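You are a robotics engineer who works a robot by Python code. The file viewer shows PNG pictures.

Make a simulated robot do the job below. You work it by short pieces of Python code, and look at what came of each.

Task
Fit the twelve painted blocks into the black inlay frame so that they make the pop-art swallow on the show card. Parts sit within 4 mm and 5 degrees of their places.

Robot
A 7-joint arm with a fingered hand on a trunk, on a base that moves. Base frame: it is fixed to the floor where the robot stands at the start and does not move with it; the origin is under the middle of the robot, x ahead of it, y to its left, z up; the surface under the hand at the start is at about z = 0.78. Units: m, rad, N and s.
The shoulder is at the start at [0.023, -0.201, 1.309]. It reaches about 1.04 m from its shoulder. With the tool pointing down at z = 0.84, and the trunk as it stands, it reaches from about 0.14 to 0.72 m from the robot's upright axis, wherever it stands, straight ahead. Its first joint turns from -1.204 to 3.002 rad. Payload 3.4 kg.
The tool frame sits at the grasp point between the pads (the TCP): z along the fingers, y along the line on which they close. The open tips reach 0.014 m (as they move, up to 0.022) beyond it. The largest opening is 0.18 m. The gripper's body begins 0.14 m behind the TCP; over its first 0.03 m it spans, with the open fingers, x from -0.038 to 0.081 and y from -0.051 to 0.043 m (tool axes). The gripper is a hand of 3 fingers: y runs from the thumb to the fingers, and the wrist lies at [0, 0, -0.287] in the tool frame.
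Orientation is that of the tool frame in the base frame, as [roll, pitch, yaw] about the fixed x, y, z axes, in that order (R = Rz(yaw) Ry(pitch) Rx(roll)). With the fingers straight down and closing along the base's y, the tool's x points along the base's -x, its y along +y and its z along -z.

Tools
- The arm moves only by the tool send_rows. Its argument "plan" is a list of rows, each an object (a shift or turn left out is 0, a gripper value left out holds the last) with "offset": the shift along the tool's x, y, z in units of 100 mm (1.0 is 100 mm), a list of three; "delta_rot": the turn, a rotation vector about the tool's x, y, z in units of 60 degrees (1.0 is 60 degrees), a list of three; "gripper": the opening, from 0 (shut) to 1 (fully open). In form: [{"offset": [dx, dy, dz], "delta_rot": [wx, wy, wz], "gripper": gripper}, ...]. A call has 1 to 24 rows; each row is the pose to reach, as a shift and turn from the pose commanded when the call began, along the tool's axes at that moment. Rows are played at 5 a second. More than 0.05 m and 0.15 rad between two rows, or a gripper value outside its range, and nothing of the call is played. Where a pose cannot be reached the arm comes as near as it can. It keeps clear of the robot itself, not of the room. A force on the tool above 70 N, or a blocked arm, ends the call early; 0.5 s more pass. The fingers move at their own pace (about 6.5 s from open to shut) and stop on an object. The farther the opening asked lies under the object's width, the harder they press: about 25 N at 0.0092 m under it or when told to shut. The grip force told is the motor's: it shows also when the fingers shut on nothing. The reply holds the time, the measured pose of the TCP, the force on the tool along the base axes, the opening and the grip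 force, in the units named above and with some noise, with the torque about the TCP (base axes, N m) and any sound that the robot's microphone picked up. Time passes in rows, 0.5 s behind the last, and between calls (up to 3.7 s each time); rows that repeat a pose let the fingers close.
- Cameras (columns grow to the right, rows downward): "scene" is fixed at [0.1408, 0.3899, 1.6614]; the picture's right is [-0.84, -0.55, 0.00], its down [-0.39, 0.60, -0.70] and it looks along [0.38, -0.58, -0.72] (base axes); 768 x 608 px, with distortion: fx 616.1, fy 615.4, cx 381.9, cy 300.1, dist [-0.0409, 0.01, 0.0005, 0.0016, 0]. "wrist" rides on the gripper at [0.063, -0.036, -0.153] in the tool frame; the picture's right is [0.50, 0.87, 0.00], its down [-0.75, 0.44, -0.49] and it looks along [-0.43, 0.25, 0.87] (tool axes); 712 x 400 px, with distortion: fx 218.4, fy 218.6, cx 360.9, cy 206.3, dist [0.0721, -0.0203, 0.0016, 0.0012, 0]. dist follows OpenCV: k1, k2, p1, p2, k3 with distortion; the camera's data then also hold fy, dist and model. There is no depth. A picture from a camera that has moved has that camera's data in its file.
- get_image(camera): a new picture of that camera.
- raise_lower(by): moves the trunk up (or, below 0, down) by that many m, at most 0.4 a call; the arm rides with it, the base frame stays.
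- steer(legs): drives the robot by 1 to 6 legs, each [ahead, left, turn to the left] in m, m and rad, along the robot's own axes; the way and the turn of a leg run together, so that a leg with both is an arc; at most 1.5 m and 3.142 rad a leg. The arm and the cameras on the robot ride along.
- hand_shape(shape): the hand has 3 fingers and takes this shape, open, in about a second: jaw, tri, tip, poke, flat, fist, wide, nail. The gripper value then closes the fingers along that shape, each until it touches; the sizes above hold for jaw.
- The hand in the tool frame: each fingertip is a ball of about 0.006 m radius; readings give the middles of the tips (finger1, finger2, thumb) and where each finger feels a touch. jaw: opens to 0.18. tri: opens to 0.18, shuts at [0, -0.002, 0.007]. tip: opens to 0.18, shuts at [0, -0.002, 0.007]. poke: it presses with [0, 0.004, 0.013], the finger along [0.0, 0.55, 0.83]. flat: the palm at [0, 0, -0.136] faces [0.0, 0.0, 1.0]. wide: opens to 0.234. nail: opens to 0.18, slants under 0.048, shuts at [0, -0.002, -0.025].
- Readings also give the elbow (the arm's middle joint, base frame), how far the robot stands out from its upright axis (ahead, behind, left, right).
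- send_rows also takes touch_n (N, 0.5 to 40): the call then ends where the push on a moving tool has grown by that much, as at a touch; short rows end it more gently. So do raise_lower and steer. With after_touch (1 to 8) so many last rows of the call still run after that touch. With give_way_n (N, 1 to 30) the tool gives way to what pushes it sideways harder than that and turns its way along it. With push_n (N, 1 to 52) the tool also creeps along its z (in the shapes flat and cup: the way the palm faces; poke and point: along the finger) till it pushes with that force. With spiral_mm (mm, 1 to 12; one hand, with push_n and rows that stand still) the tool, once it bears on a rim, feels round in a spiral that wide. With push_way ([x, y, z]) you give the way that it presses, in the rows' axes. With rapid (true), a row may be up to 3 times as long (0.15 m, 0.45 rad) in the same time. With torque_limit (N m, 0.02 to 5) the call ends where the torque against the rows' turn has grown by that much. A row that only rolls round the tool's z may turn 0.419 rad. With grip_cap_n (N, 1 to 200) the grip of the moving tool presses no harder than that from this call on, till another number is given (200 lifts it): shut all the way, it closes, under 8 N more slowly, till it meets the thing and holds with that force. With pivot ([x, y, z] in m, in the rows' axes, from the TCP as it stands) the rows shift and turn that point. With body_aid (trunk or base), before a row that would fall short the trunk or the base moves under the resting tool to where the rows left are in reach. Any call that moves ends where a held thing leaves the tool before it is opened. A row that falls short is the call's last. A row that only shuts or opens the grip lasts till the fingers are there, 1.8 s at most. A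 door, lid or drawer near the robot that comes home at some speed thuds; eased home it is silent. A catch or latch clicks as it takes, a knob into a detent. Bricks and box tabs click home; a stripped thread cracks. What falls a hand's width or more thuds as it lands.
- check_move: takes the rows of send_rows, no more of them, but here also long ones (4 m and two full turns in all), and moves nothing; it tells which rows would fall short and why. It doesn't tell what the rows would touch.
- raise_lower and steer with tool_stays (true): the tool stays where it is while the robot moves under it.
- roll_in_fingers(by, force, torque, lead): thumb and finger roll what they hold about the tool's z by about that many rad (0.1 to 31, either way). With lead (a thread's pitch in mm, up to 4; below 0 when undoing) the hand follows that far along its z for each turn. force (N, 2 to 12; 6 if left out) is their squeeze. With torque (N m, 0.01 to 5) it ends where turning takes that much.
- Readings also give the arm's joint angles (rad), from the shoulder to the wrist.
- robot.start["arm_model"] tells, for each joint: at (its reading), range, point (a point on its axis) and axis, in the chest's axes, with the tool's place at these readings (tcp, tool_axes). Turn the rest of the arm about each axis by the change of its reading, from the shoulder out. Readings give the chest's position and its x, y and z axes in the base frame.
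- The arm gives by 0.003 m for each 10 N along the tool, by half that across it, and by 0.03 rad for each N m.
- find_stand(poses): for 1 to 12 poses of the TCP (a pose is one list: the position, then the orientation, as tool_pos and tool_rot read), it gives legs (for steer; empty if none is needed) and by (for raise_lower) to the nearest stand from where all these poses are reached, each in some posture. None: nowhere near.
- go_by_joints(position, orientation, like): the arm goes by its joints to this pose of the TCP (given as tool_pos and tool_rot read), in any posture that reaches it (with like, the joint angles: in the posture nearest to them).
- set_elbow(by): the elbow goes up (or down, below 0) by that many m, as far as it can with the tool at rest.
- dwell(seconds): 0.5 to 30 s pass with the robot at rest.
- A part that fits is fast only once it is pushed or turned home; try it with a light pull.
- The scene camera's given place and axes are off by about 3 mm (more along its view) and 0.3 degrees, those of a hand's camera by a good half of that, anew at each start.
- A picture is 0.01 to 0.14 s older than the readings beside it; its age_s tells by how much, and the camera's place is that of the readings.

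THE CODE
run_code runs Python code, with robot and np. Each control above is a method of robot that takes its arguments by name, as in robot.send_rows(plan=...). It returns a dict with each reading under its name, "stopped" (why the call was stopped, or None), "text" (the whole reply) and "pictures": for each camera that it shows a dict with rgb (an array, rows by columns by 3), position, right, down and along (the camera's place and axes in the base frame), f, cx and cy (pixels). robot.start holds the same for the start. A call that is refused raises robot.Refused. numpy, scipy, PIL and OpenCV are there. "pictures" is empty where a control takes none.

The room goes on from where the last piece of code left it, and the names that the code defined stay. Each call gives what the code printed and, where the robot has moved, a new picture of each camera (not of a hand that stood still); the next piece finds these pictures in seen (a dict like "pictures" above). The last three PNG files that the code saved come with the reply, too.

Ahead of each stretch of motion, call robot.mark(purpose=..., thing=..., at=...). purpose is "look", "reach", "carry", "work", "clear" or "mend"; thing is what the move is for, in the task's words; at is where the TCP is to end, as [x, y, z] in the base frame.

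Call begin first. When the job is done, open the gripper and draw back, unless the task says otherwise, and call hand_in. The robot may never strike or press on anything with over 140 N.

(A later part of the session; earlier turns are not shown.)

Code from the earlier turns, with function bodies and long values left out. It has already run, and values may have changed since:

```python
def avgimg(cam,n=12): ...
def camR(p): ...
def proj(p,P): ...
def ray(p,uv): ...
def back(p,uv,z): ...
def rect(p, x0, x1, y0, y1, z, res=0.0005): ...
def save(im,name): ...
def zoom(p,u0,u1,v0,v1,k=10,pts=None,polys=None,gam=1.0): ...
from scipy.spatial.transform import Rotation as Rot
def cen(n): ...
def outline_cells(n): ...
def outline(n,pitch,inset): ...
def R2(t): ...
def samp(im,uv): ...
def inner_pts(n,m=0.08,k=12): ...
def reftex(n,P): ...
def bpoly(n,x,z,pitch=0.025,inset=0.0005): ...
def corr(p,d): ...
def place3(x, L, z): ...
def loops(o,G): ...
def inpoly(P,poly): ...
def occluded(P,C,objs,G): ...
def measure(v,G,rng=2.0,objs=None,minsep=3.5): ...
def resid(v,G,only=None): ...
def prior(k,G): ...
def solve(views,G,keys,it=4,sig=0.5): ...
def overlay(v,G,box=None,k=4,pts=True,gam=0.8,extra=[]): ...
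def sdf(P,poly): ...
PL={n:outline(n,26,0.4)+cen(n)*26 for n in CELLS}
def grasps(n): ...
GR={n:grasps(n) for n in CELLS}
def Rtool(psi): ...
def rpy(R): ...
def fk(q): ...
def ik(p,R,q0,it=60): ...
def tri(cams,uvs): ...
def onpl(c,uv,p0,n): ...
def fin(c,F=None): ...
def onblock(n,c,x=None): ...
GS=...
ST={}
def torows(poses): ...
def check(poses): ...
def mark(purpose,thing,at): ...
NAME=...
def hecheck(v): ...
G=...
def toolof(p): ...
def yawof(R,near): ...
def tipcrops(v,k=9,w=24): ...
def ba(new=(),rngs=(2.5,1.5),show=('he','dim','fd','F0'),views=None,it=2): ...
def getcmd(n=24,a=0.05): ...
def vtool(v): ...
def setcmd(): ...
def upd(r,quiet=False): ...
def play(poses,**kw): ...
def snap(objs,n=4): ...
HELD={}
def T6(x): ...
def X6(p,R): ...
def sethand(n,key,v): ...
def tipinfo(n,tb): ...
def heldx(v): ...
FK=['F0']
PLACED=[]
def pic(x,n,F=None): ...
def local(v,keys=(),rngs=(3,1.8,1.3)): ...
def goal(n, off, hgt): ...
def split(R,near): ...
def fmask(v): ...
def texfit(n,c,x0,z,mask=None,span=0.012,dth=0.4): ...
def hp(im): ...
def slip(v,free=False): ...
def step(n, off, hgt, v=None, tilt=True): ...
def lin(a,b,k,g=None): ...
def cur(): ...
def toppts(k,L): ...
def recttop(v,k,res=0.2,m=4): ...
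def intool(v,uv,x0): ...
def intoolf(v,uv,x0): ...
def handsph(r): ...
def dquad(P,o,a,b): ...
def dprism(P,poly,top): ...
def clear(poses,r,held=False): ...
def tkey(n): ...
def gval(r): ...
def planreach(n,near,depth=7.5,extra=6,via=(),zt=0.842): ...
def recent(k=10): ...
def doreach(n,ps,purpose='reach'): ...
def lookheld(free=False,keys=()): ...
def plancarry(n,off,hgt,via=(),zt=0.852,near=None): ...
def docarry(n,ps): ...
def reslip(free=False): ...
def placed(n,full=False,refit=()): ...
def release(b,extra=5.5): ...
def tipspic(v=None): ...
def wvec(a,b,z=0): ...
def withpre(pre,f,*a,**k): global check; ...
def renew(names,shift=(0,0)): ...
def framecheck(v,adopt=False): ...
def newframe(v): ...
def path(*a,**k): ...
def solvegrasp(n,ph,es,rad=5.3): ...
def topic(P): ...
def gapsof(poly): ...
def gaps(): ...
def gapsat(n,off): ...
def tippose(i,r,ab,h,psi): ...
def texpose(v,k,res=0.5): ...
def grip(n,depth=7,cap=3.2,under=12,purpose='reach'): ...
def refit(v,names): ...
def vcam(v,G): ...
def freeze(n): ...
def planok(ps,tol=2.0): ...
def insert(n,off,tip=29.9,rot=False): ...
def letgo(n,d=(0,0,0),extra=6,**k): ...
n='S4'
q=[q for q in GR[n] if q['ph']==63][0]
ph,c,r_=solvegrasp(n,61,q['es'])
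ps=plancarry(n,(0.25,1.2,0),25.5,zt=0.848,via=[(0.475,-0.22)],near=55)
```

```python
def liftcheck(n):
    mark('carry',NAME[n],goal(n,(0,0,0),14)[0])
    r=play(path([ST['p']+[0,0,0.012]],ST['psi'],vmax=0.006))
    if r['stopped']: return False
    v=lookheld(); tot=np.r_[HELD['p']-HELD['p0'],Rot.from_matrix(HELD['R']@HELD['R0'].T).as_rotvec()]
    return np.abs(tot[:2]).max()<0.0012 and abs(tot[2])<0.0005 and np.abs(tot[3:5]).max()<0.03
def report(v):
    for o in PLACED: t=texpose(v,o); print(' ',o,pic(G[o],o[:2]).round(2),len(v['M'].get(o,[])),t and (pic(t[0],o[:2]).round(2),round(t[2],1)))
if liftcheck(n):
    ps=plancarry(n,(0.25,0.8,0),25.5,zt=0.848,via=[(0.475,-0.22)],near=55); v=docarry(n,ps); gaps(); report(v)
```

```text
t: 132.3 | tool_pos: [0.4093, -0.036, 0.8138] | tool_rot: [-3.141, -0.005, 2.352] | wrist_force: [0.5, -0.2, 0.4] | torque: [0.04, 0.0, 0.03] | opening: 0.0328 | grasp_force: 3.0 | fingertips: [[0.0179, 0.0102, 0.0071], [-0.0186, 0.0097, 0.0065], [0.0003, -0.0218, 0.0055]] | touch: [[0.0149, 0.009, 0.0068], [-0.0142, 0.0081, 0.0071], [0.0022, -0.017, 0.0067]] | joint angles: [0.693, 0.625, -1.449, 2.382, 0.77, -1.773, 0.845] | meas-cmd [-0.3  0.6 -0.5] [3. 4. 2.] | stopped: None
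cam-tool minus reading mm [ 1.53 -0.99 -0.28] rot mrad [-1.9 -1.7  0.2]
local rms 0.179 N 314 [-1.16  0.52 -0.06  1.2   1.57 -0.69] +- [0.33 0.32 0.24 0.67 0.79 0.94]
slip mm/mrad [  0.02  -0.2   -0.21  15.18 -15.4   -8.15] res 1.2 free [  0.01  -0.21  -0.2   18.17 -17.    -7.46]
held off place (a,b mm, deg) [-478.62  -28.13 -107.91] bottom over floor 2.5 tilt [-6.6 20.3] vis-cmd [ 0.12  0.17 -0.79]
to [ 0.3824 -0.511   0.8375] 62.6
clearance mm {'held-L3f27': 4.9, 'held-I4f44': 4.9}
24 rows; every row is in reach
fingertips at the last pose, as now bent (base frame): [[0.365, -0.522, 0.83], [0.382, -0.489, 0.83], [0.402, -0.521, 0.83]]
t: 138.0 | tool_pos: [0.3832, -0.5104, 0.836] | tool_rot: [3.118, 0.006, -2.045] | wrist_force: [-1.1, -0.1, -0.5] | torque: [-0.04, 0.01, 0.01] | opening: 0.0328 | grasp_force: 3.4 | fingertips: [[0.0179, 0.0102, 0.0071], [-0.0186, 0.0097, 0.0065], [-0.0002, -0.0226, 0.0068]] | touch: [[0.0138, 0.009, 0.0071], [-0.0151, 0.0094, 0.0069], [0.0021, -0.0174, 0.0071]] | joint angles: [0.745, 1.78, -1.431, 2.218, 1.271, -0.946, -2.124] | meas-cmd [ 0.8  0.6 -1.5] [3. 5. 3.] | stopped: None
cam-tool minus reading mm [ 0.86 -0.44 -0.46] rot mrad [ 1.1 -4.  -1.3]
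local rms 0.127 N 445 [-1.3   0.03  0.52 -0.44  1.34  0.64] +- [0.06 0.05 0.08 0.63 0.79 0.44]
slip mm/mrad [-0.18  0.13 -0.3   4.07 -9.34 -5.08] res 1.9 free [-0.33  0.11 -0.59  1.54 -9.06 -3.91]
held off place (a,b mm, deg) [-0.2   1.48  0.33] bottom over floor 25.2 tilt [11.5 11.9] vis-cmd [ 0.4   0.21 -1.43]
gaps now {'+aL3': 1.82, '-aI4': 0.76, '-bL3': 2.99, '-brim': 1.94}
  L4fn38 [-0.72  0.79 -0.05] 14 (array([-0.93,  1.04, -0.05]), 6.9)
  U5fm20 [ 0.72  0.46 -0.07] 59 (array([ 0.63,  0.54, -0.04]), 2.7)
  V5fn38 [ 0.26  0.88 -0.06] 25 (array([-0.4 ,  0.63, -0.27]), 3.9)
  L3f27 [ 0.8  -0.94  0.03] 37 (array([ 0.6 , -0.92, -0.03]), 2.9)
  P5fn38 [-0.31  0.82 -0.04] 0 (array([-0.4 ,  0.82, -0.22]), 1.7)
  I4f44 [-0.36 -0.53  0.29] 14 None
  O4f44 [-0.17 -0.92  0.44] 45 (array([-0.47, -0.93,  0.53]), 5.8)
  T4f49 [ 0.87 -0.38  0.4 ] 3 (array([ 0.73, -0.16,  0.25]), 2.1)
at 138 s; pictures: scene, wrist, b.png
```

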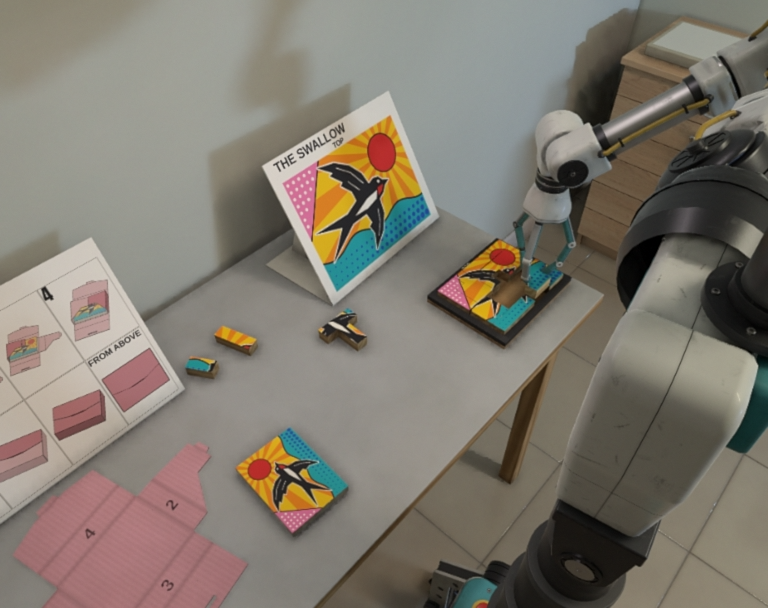

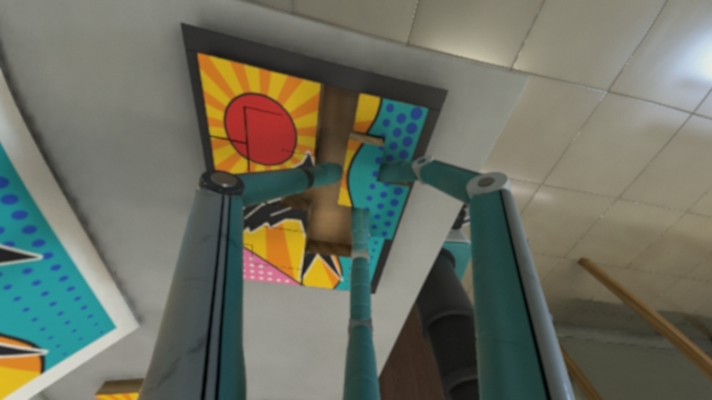

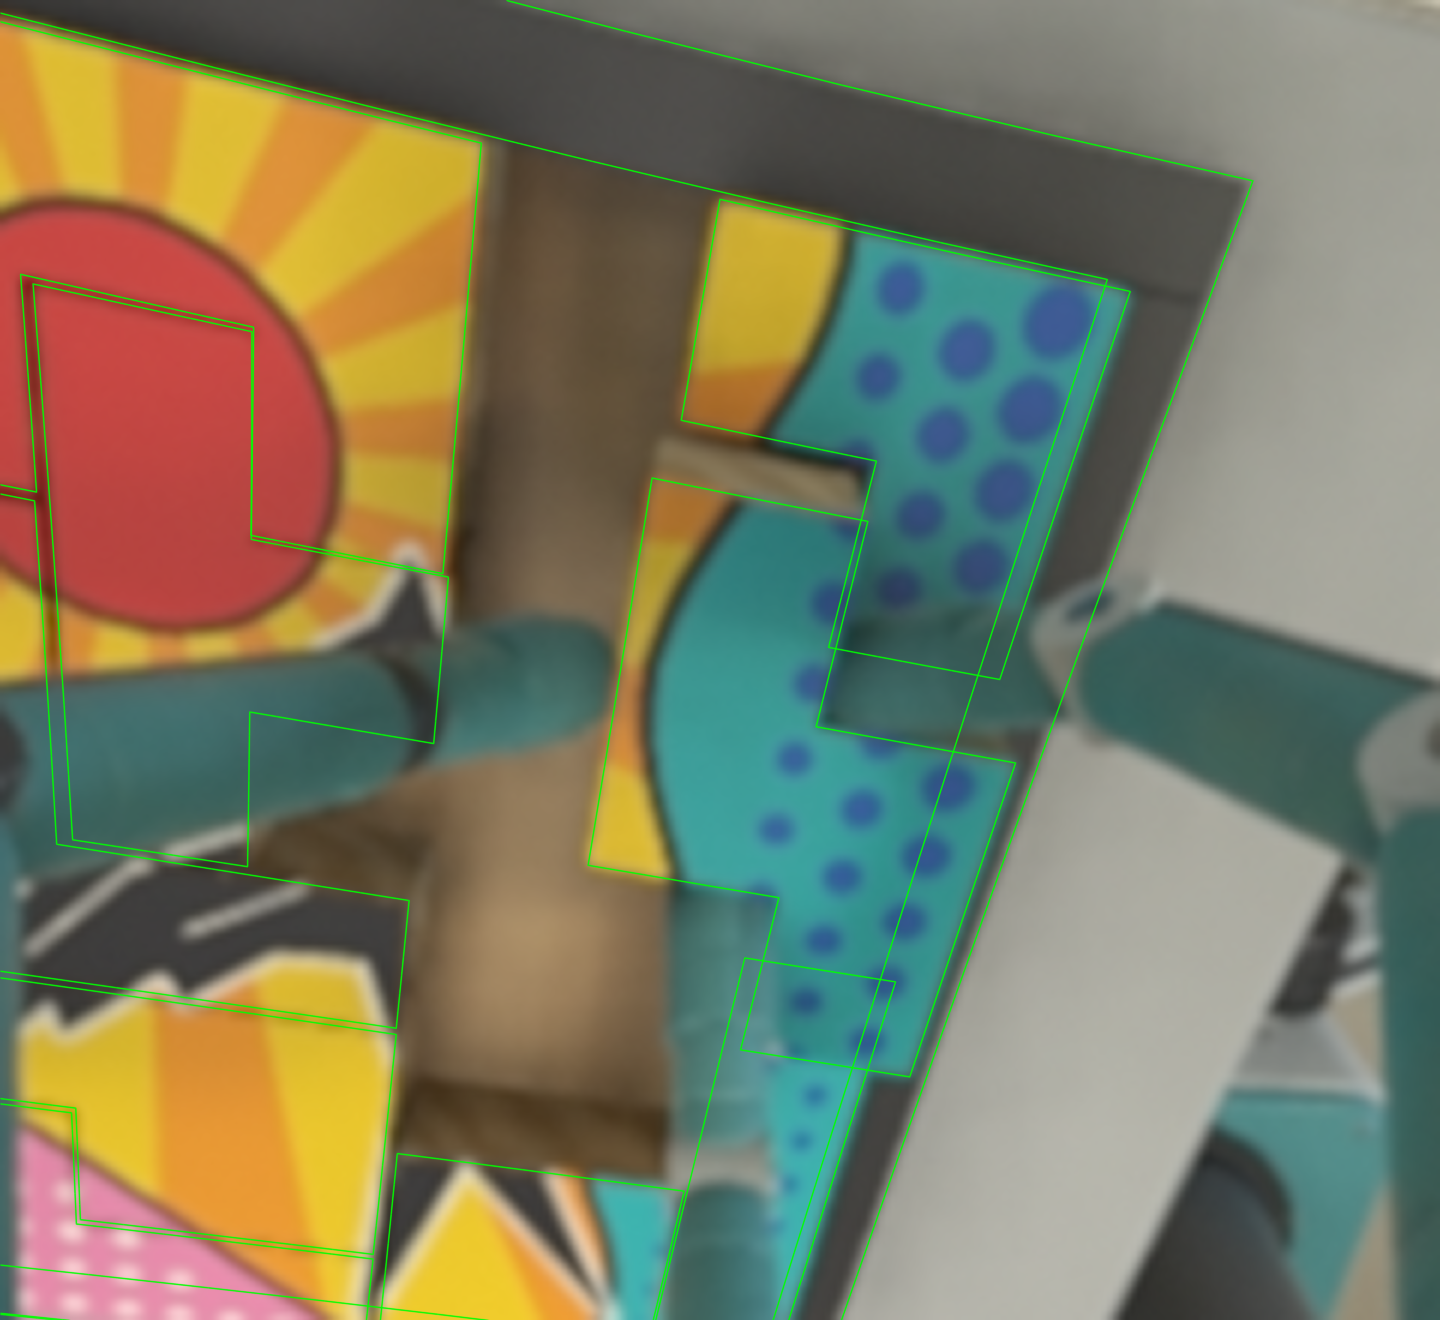

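```python
ok=insert(n,(0.4,0.1,0),tip=29.6,rot=True); print(ok)
```

```text
t: 139.3 | tool_pos: [0.3826, -0.5113, 0.8259] | tool_rot: [3.132, -0.003, -2.054] | wrist_force: [-0.4, -0.6, -0.9] | torque: [-0.01, 0.02, 0.01] | opening: 0.0324 | grasp_force: 3.0 | fingertips: [[0.0179, 0.0102, 0.0071], [-0.0186, 0.0097, 0.0065], [-0.0002, -0.0226, 0.0068]] | touch: [[0.0143, 0.0089, 0.0063], [-0.0143, 0.0088, 0.0071], [0.0021, -0.0172, 0.0075]] | joint angles: [0.73, 1.77, -1.452, 2.217, 1.216, -0.918, -2.079] | meas-cmd [ 1.7  0.1 -0.9] [ 0.  8. -0.] | stopped: None
cam-tool minus reading mm [-0.1   0.31 -0.92] rot mrad [ 1.8 -3.4 -1.4]
local rms 0.113 N 490 [-1.14 -0.22  0.85 -0.81  0.22  1.04] +- [0.05 0.04 0.07 0.58 0.7  0.4 ]
slip mm/mrad [-0.02  0.03 -0.37  7.8  -6.5  -4.84] res 1.9 free [-0.23 -0.01 -0.77  7.01 -3.93 -3.04]
held off place (a,b mm, deg) [ 0.49  0.1  -0.16] bottom over floor 14.8 tilt [-0.3 -1. ] vis-cmd [ 0.5   0.24 -0.95]
gaps now {'+aL3': 0.98, '-aI4': 1.45, '-bL3': 1.72, '-brim': 1.06}
[[ 56.5 -57.1  30.5]
 [ 22.1 -44.8  31.1]
 [ 50.  -20.2  30.6]]
True
at 139 s; pictures: scene, wrist, b.png
```

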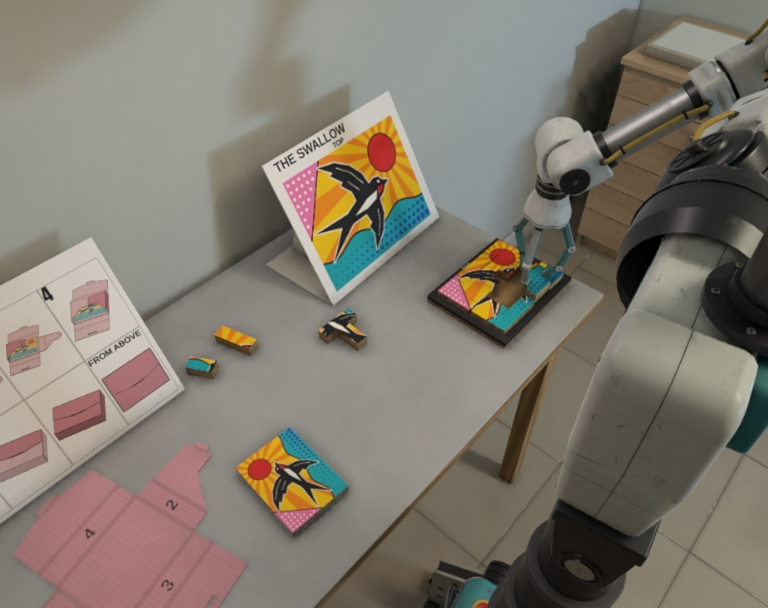

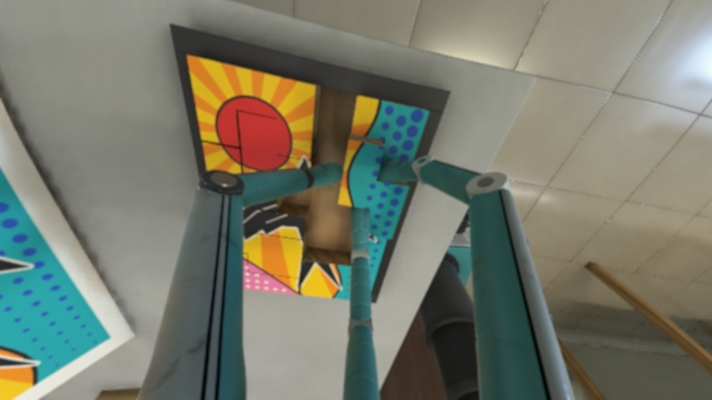

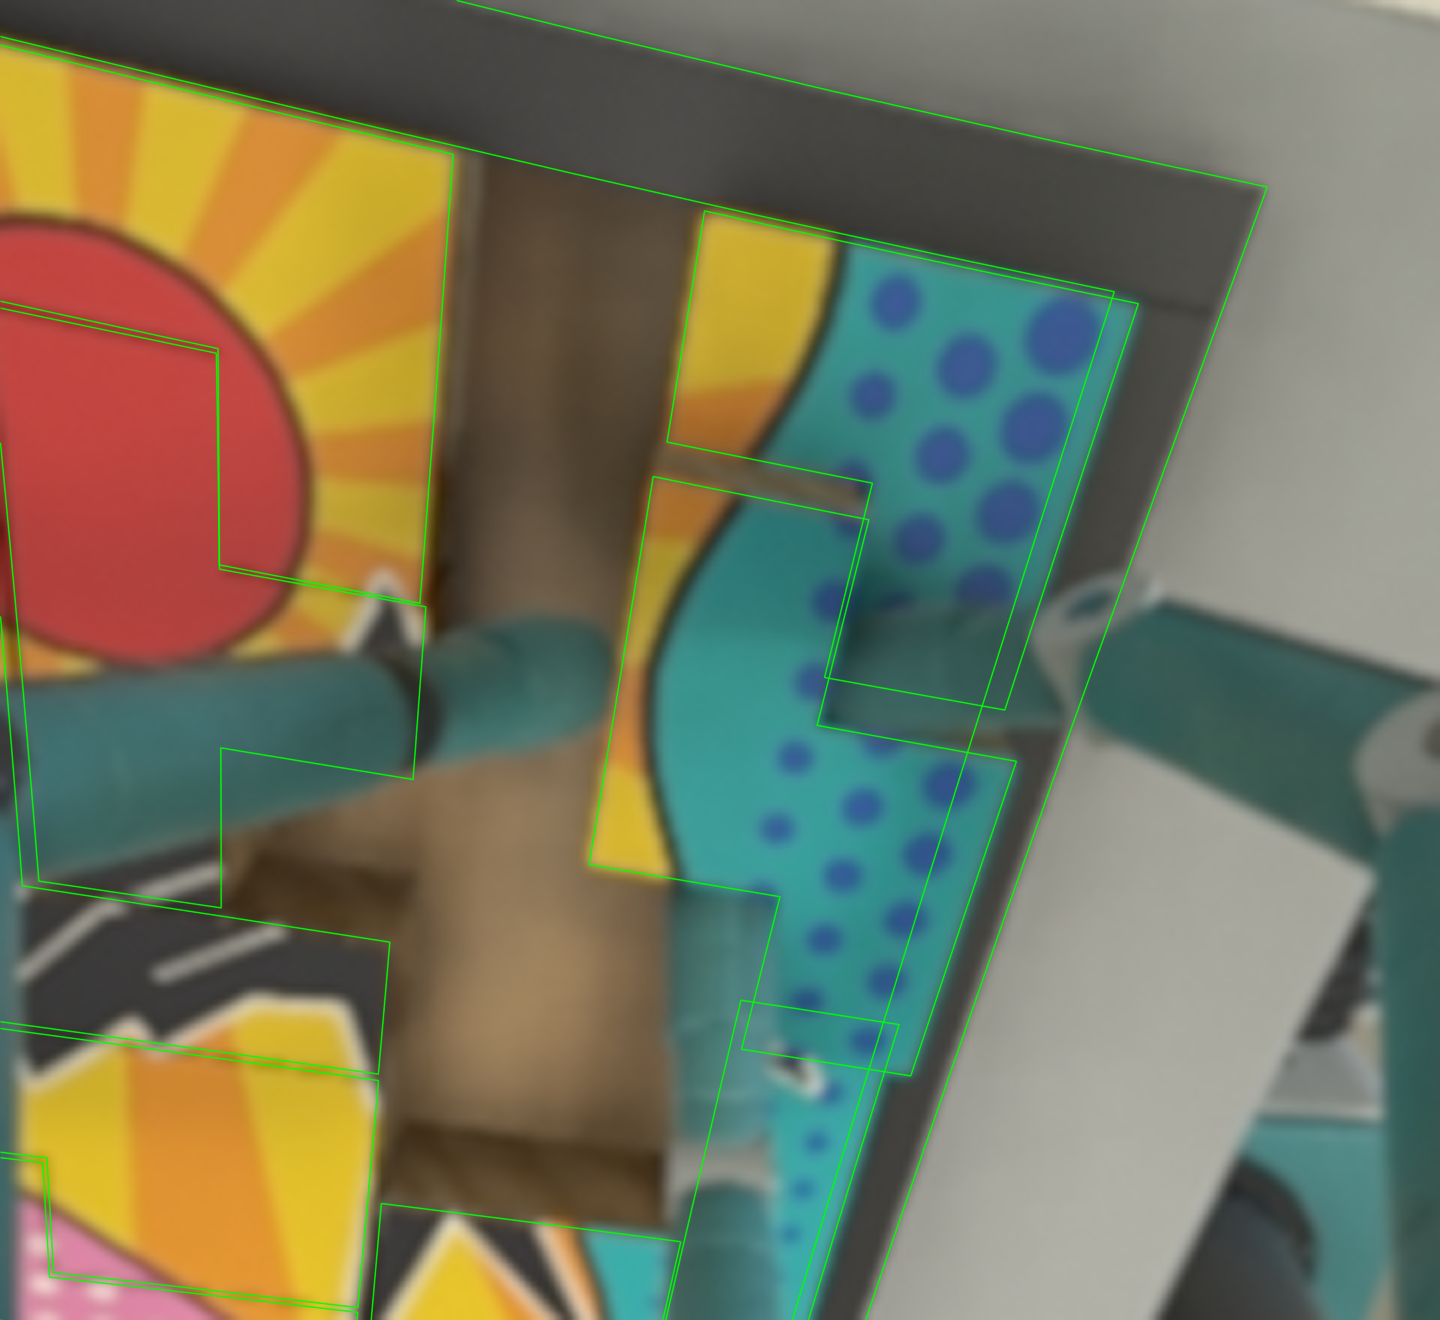

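```python
v=letgo(n,(0,0,-1.2)); print(tipspic().round(1))
```

```text
t: 140.5 | tool_pos: [0.3808, -0.5101, 0.8258] | tool_rot: [3.132, -0.003, -2.054] | wrist_force: [-0.1, 1.0, -1.1] | torque: [0.02, 0.02, -0.01] | opening: 0.0432 | grasp_force: 0.0 | fingertips: [[0.0246, 0.0127, 0.0069], [-0.0245, 0.0132, 0.0065], [-0.0005, -0.0272, 0.0071]] | joint angles: [0.726, 1.768, -1.456, 2.217, 1.211, -0.916, -2.075] | meas-cmd [-0.1  1.3  0.2] [ 0.  8. -0.] | stopped: None
cam-tool minus reading mm [ 0.89 -0.37 -2.05] rot mrad [ 2.5 -1.5 -1.4]
local rms 0.130 N 562 [-0.7  -0.09  0.85 -1.8  -2.03  0.68] +- [0.05 0.04 0.07 0.58 0.7  0.38]
L4fn38 kept  [-0.72  0.79 -0.05] 17 | paint (array([-0.93,  1.  , -0.1 ]), array([0.27, 0.29, 0.72]), 6.2)
U5fm20 kept  [ 0.72  0.46 -0.07] 80 | paint (array([ 0.64,  0.51, -0.08]), array([0.09, 0.08, 0.24]), 3.0)
V5fn38 kept  [ 0.26  0.88 -0.06] 33 | paint (array([-0.39,  0.63, -0.27]), array([0.07, 0.07, 0.11]), 4.0)
L3f27 kept  [ 0.8  -0.94  0.03] 34 | paint (array([ 0.57, -0.79, -0.04]), array([0.1 , 0.13, 0.39]), 3.0)
P5fn38 kept  [-0.31  0.82 -0.04] 9 | paint (array([-0.56,  0.76, -0.05]), array([0.26, 0.37, 1.07]), 2.0)
I4f44 kept  [-0.36 -0.53  0.29] 20 | paint (array([-0.51, -0.49, -0.04]), array([0.87, 0.37, 1.31]), 4.6)
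O4f44 kept  [-0.17 -0.92  0.44] 50 | paint (array([-0.53, -0.94,  0.35]), array([0.07, 0.14, 0.32]), 5.3)
T4f49 kept  [ 0.87 -0.38  0.4 ] 12 | paint (array([ 2.55, -4.  ,  1.66]), array([0.65, 0.33, 0.91]), 7.1)
S4f55 edges [ 0.32  1.99 -1.24] 50 | paint (array([ 0.33,  2.01, -1.02]), array([0.07, 0.13, 0.3 ]), 2.3)
rms 0.134 N 39004
   he [ 0.31  0.79  1.08  0.92  1.24 -1.16] +- [0.1  0.1  0.1  0.23 0.25 0.3 ]
   dim [780.4   21.99  26.01   0.39] +- [0.03 0.02 0.01 0.01]
   fd [104.58  78.59  13.8   18.73   7.89] +- [0.03 0.03 0.02 0.04 0.03]
   F20 [  429.05  -475.23 -1724.96] +- [0.03 0.04 0.29]
   v55 [-0.64 -0.07  0.85 -1.61 -1.84  0.61] +- [0.1  0.1  0.11 0.61 0.72 0.45]
{'L4fn38': [-0.71, 0.77, -0.06], 'U5fm20': [0.71, 0.48, -0.06], 'V5fn38': [0.26, 0.87, -0.1], 'L3f27': [0.8, -0.92, 0.04], 'P5fn38': [-0.3, 0.81, -0.04], 'I4f44': [-0.36, -0.51, 0.28], 'O4f44': [-0.19, -0.93, 0.46], 'T4f49': [0.87, -0.38, 0.33], 'S4f55': [0.34, 2.0, -1.2]}
seat check 6dof [ 0.03 -0.1   2.73  0.22 -7.01  3.83] +- [ 0.08  0.46  6.12  0.93 19.41 20.29]
[[ 61.4 -62.   29.5]
 [ 14.8 -46.6  29.9]
 [ 50.6 -16.2  29. ]]
at 141 s; pictures: scene, wrist, b.png
```

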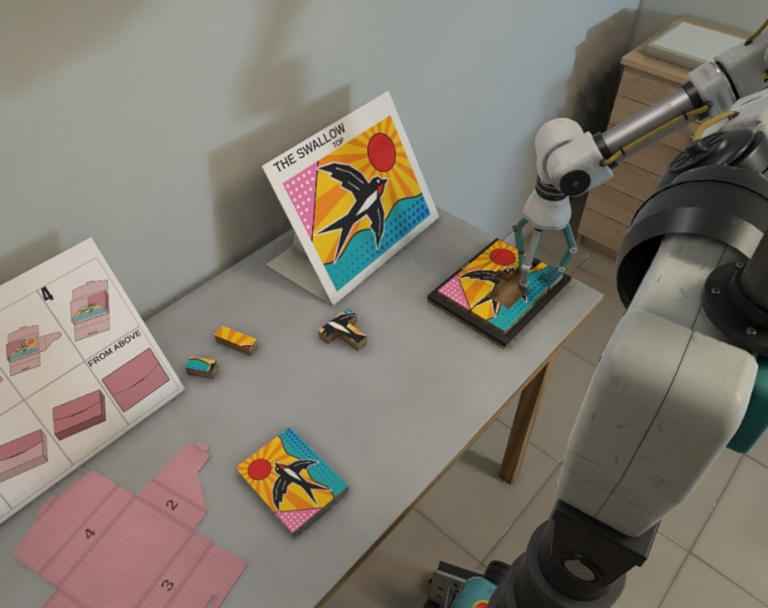

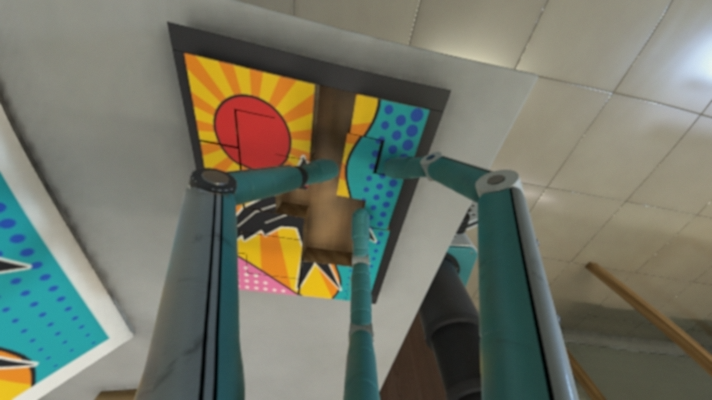

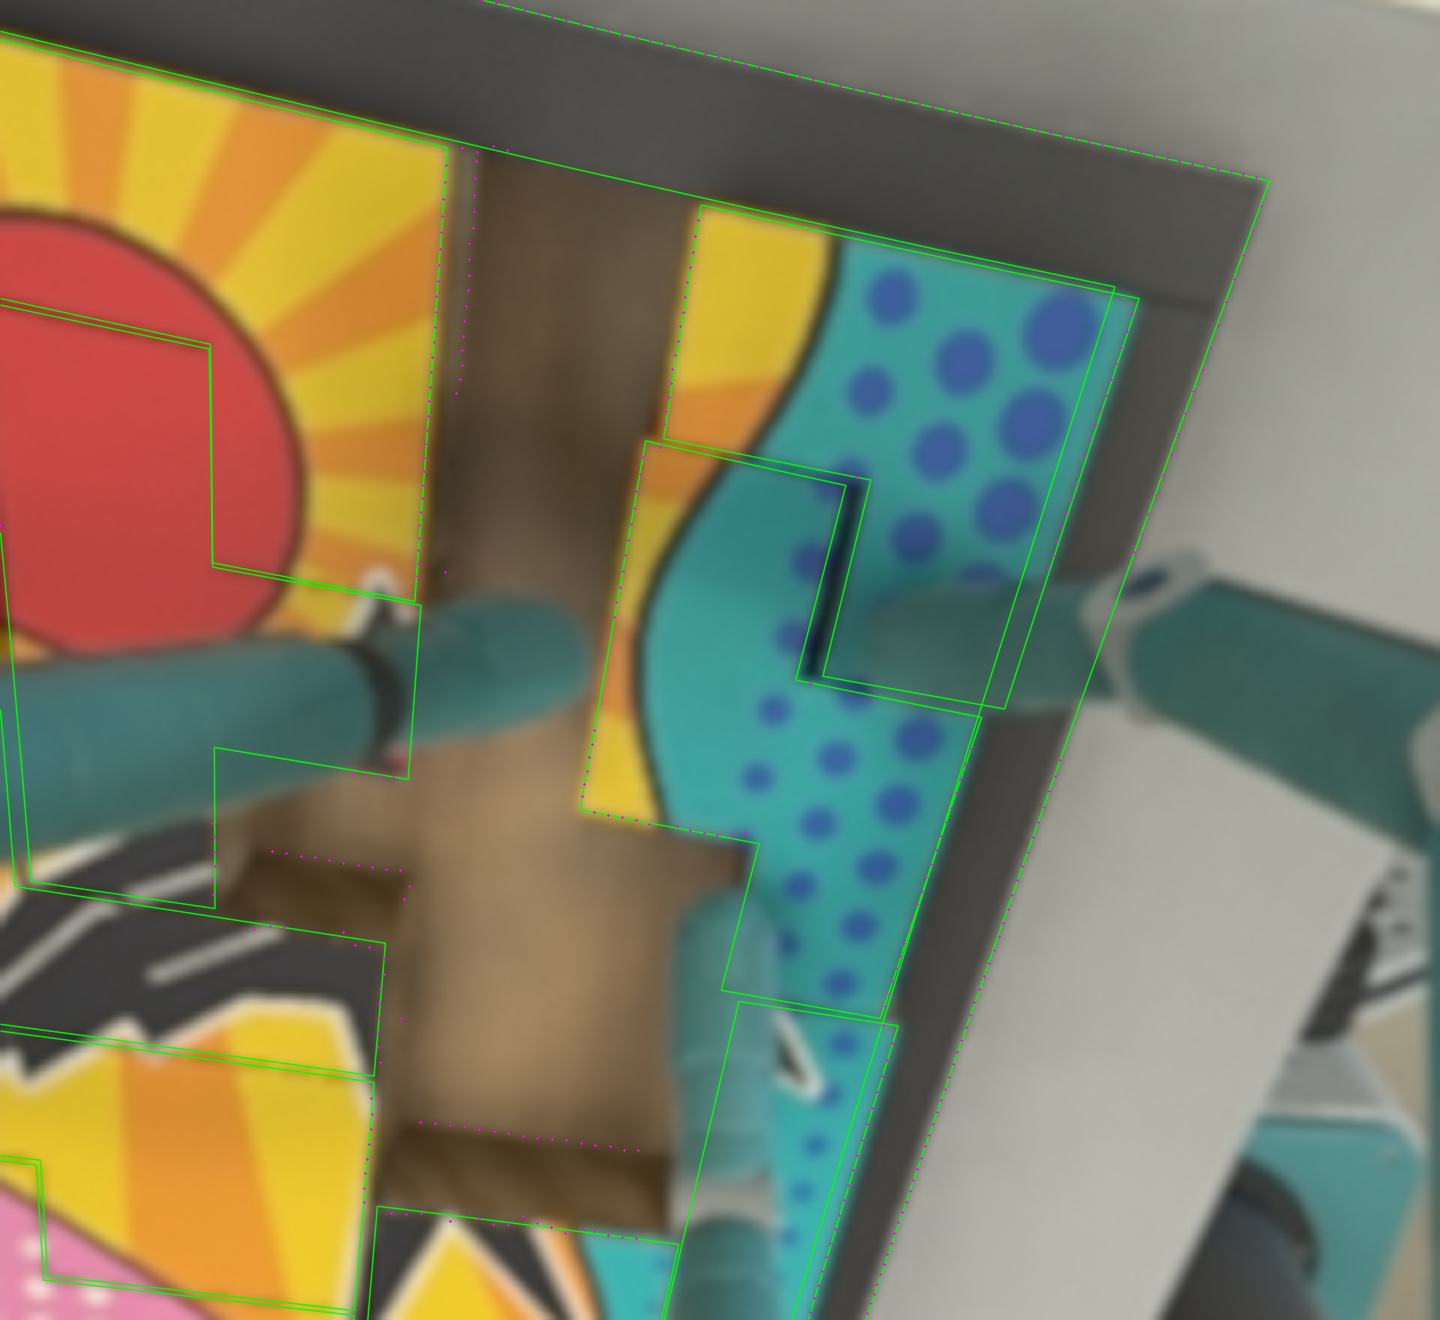

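```python
refit(v,['V5','P5'])
r_=0.016; psi=G[FK[0]][2]+np.radians(-20-150)+2*np.pi; print(np.degrees(psi),np.degrees(ST['psi']))
A=tippose(0,r_,(34.5,-13.5),18,psi); Bp=tippose(0,r_,(34.5,-20.3),18,psi)
ps=path([ST['p']+[0,0,0.007],A+[0,0,0.02],A],psi,g=gval(r_),gat=0.03,blend=0.008,turn=(0.05,0.65),vmax=0.011); clear(ps[2:],r_)
ps+=lin((A,Rtool(psi)),(Bp,Rtool(psi)),3); check(ps)
```

```text
local rms 0.121 N 564 [-0.64 -0.07  0.84 -1.68 -1.9   0.66] +- [0.04 0.04 0.07 0.57 0.68 0.39]
local rms 0.116 N 567 [-0.64 -0.07  0.84 -1.68 -1.9   0.68] +- [0.04 0.04 0.07 0.57 0.68 0.38]
  L4fn38 [-0.71  0.77 -0.06] 17 (array([-0.92,  1.  , -0.09]), 6.2)
  U5fm20 [ 0.71  0.48 -0.06] 80 (array([ 0.64,  0.52, -0.07]), 3.0)
  V5fn56 [-0.38  0.64 -0.29] 36 (array([-0.39,  0.64, -0.26]), 4.0)
  L3f27 [ 0.8  -0.92  0.04] 34 (array([ 0.57, -0.78, -0.03]), 3.0)
  P5fn56 [-0.54  0.75 -0.03] 9 (array([-0.56,  0.75, -0.02]), 2.0)
  I4f44 [-0.36 -0.51  0.28] 20 (array([-0.5 , -0.48, -0.04]), 4.6)
  O4f44 [-0.19 -0.93  0.46] 50 (array([-0.52, -0.94,  0.35]), 5.3)
  T4f49 [ 0.87 -0.38  0.33] 13 (array([ 2.58, -4.15,  1.82]), 6.9)
  S4f55 [ 0.34  2.   -1.2 ] 50 (array([ 0.34,  2.02, -1.01]), 2.3)
91.1672279860966 62.31800372650735
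clearance mm {'V5fn56': 8.9, 'L3f27': 5.9, 'T4f49': 3.1, 'S4f55': 1.6}
11 rows; every row is in reach
fingertips at the last pose, as now bent (base frame): [[0.399, -0.516, 0.807], [0.398, -0.468, 0.807], [0.439, -0.491, 0.807]]
at 141 s; pictures: scene, wrist
```

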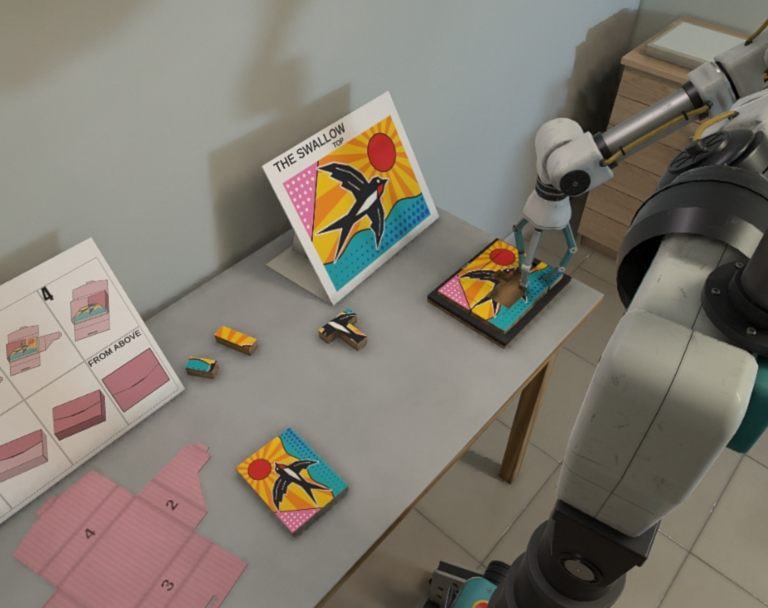

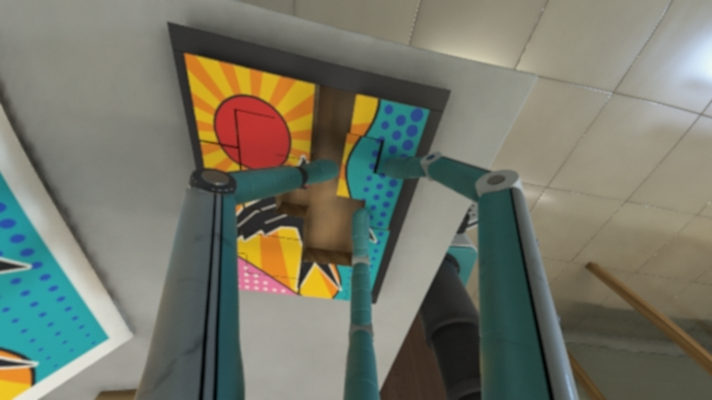

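```python
import inspect
for p in ps: print(np.round(p[0],4), p[2])
print(Bp)
import types
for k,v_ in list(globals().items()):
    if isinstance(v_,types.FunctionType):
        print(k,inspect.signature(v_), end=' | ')
print()
print({k:np.round(v_,4) for k,v_ in G.items()} if isinstance(G,dict) else G)
print(GS)
print(cur())
```

```text
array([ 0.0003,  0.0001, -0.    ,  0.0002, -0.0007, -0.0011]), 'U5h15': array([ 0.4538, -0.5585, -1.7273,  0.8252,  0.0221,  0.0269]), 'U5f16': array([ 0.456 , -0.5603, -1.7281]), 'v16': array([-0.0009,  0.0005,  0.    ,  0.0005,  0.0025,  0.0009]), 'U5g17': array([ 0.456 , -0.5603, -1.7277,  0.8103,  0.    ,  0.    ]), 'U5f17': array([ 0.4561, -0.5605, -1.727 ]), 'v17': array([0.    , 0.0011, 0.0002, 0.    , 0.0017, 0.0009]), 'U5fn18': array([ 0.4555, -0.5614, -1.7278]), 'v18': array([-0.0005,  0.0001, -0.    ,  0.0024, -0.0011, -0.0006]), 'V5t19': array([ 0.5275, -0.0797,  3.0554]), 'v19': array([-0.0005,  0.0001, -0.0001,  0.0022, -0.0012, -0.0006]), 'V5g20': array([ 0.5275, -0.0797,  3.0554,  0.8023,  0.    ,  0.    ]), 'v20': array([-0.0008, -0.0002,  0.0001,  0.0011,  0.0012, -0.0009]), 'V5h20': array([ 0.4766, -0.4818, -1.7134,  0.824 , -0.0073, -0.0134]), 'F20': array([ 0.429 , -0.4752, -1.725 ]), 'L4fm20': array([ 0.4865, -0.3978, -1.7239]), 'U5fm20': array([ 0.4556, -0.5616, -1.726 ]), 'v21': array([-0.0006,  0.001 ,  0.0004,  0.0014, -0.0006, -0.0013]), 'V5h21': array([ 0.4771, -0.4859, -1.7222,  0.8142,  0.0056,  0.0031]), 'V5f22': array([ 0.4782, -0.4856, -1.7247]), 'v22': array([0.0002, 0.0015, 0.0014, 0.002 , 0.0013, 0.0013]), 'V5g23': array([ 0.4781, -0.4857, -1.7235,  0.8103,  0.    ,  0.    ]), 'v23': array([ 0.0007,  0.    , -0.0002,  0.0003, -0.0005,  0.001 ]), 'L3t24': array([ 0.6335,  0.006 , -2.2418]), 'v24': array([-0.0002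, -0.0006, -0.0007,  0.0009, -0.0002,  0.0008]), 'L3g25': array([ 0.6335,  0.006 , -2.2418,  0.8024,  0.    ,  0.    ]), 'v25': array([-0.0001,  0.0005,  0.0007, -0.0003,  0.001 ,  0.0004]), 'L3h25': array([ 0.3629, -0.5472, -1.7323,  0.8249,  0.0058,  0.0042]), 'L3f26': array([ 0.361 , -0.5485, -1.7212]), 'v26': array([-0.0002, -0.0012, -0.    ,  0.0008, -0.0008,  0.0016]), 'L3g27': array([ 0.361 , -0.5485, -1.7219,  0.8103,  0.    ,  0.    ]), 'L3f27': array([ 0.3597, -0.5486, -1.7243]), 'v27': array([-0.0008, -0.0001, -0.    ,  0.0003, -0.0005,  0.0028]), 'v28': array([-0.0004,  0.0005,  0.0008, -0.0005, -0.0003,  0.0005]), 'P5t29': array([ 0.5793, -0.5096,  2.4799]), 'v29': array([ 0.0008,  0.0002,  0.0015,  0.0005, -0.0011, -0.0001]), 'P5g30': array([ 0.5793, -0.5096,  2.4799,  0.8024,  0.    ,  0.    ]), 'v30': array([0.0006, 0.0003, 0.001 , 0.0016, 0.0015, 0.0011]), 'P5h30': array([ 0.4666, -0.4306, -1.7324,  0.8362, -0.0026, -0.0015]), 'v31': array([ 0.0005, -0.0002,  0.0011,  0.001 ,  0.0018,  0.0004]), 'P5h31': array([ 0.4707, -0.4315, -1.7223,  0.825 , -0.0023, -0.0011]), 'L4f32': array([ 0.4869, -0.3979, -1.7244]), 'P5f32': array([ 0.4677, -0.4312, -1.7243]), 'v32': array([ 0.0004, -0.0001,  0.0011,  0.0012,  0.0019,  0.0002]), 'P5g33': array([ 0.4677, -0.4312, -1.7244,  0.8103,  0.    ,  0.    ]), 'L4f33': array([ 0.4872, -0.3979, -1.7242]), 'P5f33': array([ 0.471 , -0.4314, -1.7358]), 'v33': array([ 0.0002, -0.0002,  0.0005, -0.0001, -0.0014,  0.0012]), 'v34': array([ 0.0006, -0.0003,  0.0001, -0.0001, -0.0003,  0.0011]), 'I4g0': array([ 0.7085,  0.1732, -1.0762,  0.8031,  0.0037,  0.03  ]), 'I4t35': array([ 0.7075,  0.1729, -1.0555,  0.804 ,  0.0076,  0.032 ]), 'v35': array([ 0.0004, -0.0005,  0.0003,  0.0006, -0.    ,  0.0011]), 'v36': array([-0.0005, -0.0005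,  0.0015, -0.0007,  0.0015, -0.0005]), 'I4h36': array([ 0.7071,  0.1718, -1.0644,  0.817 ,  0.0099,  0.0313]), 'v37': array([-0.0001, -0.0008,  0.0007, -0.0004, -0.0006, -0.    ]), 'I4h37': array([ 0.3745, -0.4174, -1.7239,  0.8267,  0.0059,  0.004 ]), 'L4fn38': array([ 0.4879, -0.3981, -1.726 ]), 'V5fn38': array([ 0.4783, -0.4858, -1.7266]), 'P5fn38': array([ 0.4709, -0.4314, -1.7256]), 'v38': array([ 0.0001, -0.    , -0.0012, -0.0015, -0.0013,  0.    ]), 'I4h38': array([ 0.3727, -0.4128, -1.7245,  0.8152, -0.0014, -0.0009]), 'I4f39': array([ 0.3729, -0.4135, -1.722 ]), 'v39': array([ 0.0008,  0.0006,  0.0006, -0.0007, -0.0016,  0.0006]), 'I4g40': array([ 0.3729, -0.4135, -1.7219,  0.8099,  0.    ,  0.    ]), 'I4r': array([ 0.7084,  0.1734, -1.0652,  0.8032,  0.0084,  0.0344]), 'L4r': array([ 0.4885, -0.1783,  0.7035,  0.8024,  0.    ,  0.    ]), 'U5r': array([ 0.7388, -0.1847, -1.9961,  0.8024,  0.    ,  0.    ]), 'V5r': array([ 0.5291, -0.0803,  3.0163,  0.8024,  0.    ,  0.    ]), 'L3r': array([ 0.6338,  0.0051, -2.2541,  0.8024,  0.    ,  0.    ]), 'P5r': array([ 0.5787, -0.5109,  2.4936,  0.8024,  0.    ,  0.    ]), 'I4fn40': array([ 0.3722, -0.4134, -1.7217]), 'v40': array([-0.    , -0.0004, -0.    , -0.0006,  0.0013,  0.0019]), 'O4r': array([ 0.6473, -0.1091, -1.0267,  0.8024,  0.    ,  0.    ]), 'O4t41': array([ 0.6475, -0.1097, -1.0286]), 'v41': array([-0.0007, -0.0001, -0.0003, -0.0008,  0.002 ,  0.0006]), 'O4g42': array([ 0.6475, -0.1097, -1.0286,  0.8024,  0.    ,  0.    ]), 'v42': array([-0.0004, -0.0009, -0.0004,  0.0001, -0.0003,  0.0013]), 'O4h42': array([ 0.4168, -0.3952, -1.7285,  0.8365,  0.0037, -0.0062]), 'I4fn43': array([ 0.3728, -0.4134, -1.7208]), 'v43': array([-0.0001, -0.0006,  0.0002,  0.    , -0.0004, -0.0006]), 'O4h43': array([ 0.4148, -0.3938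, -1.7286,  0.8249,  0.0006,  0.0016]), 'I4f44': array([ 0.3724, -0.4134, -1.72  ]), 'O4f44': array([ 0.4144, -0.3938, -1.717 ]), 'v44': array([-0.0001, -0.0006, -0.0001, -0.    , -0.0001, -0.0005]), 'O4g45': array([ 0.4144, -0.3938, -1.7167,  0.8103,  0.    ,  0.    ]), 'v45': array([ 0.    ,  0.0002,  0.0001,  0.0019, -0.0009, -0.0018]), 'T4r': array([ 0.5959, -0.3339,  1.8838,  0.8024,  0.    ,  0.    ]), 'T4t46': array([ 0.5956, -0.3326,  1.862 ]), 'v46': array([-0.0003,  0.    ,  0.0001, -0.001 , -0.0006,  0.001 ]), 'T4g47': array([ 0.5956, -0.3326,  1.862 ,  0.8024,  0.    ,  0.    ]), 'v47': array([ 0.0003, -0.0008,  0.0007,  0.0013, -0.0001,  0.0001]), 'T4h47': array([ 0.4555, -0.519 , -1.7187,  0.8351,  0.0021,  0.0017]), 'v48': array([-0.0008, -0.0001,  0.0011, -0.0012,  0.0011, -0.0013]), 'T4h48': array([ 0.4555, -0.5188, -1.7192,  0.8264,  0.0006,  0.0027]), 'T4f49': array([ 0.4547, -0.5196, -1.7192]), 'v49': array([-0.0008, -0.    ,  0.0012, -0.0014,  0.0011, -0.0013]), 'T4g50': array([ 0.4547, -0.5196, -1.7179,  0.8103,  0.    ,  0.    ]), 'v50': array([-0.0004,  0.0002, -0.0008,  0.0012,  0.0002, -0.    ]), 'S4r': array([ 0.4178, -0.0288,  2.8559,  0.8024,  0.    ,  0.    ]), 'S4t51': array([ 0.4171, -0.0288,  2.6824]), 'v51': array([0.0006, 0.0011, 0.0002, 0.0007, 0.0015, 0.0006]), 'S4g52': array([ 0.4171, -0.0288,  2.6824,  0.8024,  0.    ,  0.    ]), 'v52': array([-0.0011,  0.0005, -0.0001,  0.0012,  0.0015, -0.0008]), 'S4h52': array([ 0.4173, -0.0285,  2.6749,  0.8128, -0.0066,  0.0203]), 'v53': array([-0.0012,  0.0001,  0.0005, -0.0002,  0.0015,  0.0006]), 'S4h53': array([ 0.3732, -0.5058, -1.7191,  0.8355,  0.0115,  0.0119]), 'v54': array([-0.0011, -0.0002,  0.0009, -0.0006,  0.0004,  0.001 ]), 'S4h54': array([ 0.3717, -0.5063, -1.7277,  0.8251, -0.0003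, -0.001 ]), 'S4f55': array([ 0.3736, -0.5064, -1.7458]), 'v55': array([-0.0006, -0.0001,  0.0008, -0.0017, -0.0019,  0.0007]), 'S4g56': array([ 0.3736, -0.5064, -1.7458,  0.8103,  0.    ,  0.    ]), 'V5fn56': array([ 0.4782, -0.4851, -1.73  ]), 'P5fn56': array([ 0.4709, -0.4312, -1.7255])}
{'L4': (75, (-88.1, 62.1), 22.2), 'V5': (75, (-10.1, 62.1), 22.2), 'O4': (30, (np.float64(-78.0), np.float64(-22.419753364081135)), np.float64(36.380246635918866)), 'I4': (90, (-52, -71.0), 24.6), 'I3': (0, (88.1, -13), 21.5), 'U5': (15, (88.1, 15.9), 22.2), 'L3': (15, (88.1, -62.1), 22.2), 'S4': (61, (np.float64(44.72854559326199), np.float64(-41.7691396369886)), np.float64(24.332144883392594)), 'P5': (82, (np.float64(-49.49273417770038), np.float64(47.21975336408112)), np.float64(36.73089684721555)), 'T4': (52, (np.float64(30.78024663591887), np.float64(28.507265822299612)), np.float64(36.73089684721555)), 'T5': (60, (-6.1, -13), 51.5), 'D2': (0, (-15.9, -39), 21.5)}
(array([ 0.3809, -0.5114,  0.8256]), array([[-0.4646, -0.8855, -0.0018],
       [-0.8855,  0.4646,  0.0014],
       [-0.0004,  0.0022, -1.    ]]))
at 141 s; pictures: none, as the robot has not moved
```

```python
mark('work',NAME['S4'],Bp); r=play(ps)
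print(r['text'][:900] if isinstance(r,dict) else r)
renew(['S4'],(0,-2.4))
v=placed(None,refit=('S4',))
tipspic()
gaps()
```

```text
t: 143.3 | tool_pos: [0.4124, -0.4916, 0.8136] | tool_rot: [3.136, 0.003, -1.549] | wrist_force: [0.9, -0.4, 0.4] | torque: [0.0, 0.01, -0.03] | opening: 0.019 | grasp_force: 0.0 | fingertips: [[0.0141, 0.008, 0.0075], [-0.0135, 0.0089, 0.0071], [-0.0001, -0.016, 0.0086]] | touch: [[0.0174, 0.0165, 0.0038], -, -] | joint angles: [0.691, 1.674, -1.386, 2.18, 1.192, -0.965, -2.527] | meas-cmd [ 1.   0.6 -0.9] [3. 6. 1.] | stopped: None
t: 143.3
tool_pos: [0.4124, -0.4916, 0.8136]
tool_rot: [3.136, 0.003, -1.549]
wrist_force: [0.9, -0.4, 0.4]
torque: [0.0, 0.01, -0.03]
opening: 0.019
grasp_force: 0.0
shape: jaw
fingertips: [[0.0141, 0.008, 0.0075], [-0.0135, 0.0089, 0.0071], [-0.0001, -0.016, 0.0086]]
touch: [[0.0174, 0.0165, 0.0038], -, -]
joint angles: [0.691, 1.674, -1.386, 2.18, 1.192, -0.965, -2.527]
elbow: [0.1267, -0.5734, 1.3197]
joints allow a turn about the tool's z of: [5.411, -0.349]
trunk travel left (down, up): [-0.414, 0.128]
robot x, y, heading: [0.1056, 0.0126, -0.001]
stands out: [0.379, 0.279, 0.248, 0.666]
chest position: [0.1093, 0.0031, 1.308]
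chest axes: [[0.9999, 0.0002, -0.0122], [-0.0001, 1.0, 0.0062], [0.0122, -0.0062, 0.9999]]
cam-tool minus reading mm [-0.32 -1.07 -0.99] rot mrad [ 1.8 -2.5 -0.4]
local rms 0.111 N 834 [ 0.15  1.46  0.65 -0.68  1.57 -0.38] +- [0.03 0.03 0.05 0.43 0.55 0.21]
L4fn38 kept  [-0.71  0.77 -0.06] 6 | paint None
U5fm20 kept  [ 0.71  0.48 -0.06] 95 | paint (array([ 0.74,  0.5 , -0.04]), array([0.09, 0.07, 0.23]), 4.3)
V5fn56 kept  [-0.38  0.64 -0.29] 58 | paint (array([-0.41,  0.52, -0.38]), array([0.09, 0.11, 0.15]), 4.9)
L3f27 kept  [ 0.8  -0.92  0.04] 50 | paint (array([ 0.74, -0.75,  0.06]), array([0.13, 0.18, 0.52]), 1.9)
P5fn56 kept  [-0.54  0.75 -0.03] 14 | paint (array([-0.28,  0.82,  0.16]), array([0.35, 0.67, 1.06]), 4.9)
I4f44 kept  [-0.36 -0.51  0.28] 36 | paint (array([-0.64, -0.67,  0.3 ]), array([0.29, 0.21, 0.41]), 3.3)
O4f44 kept  [-0.19 -0.93  0.46] 55 | paint (array([-0.58, -1.02,  0.45]), array([0.06, 0.13, 0.27]), 4.2)
T4f49 kept  [ 0.87 -0.38  0.33] 31 | paint (array([ 0.67, -0.27,  0.5 ]), array([0.07, 0.05, 0.14]), 3.5)
S4f56 edges [ 0.47 -0.71 -1.04] 59 | paint (array([ 0.52, -0.73, -0.99]), array([0.09, 0.15, 0.27]), 2.5)
local rms 0.110 N 834 [ 0.15  1.46  0.65 -0.67  1.6  -0.37] +- [0.03 0.03 0.05 0.43 0.55 0.21]
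{'L4fn38': [-0.71, 0.77, -0.06], 'U5fm20': [0.71, 0.48, -0.06], 'V5fn56': [-0.38, 0.64, -0.29], 'L3f27': [0.8, -0.92, 0.04], 'P5fn56': [-0.54, 0.75, -0.03], 'I4f44': [-0.36, -0.51, 0.28], 'O4f44': [-0.19, -0.93, 0.46], 'T4f49': [0.87, -0.38, 0.33], 'S4f56': [0.52, -0.74, -0.99]}
gaps now {'+aL3': 0.97, '-aI4': 1.47, '-bL3': 1.71, '-brim': 1.06}
at 143 s; pictures: scene, wrist, b.png
```

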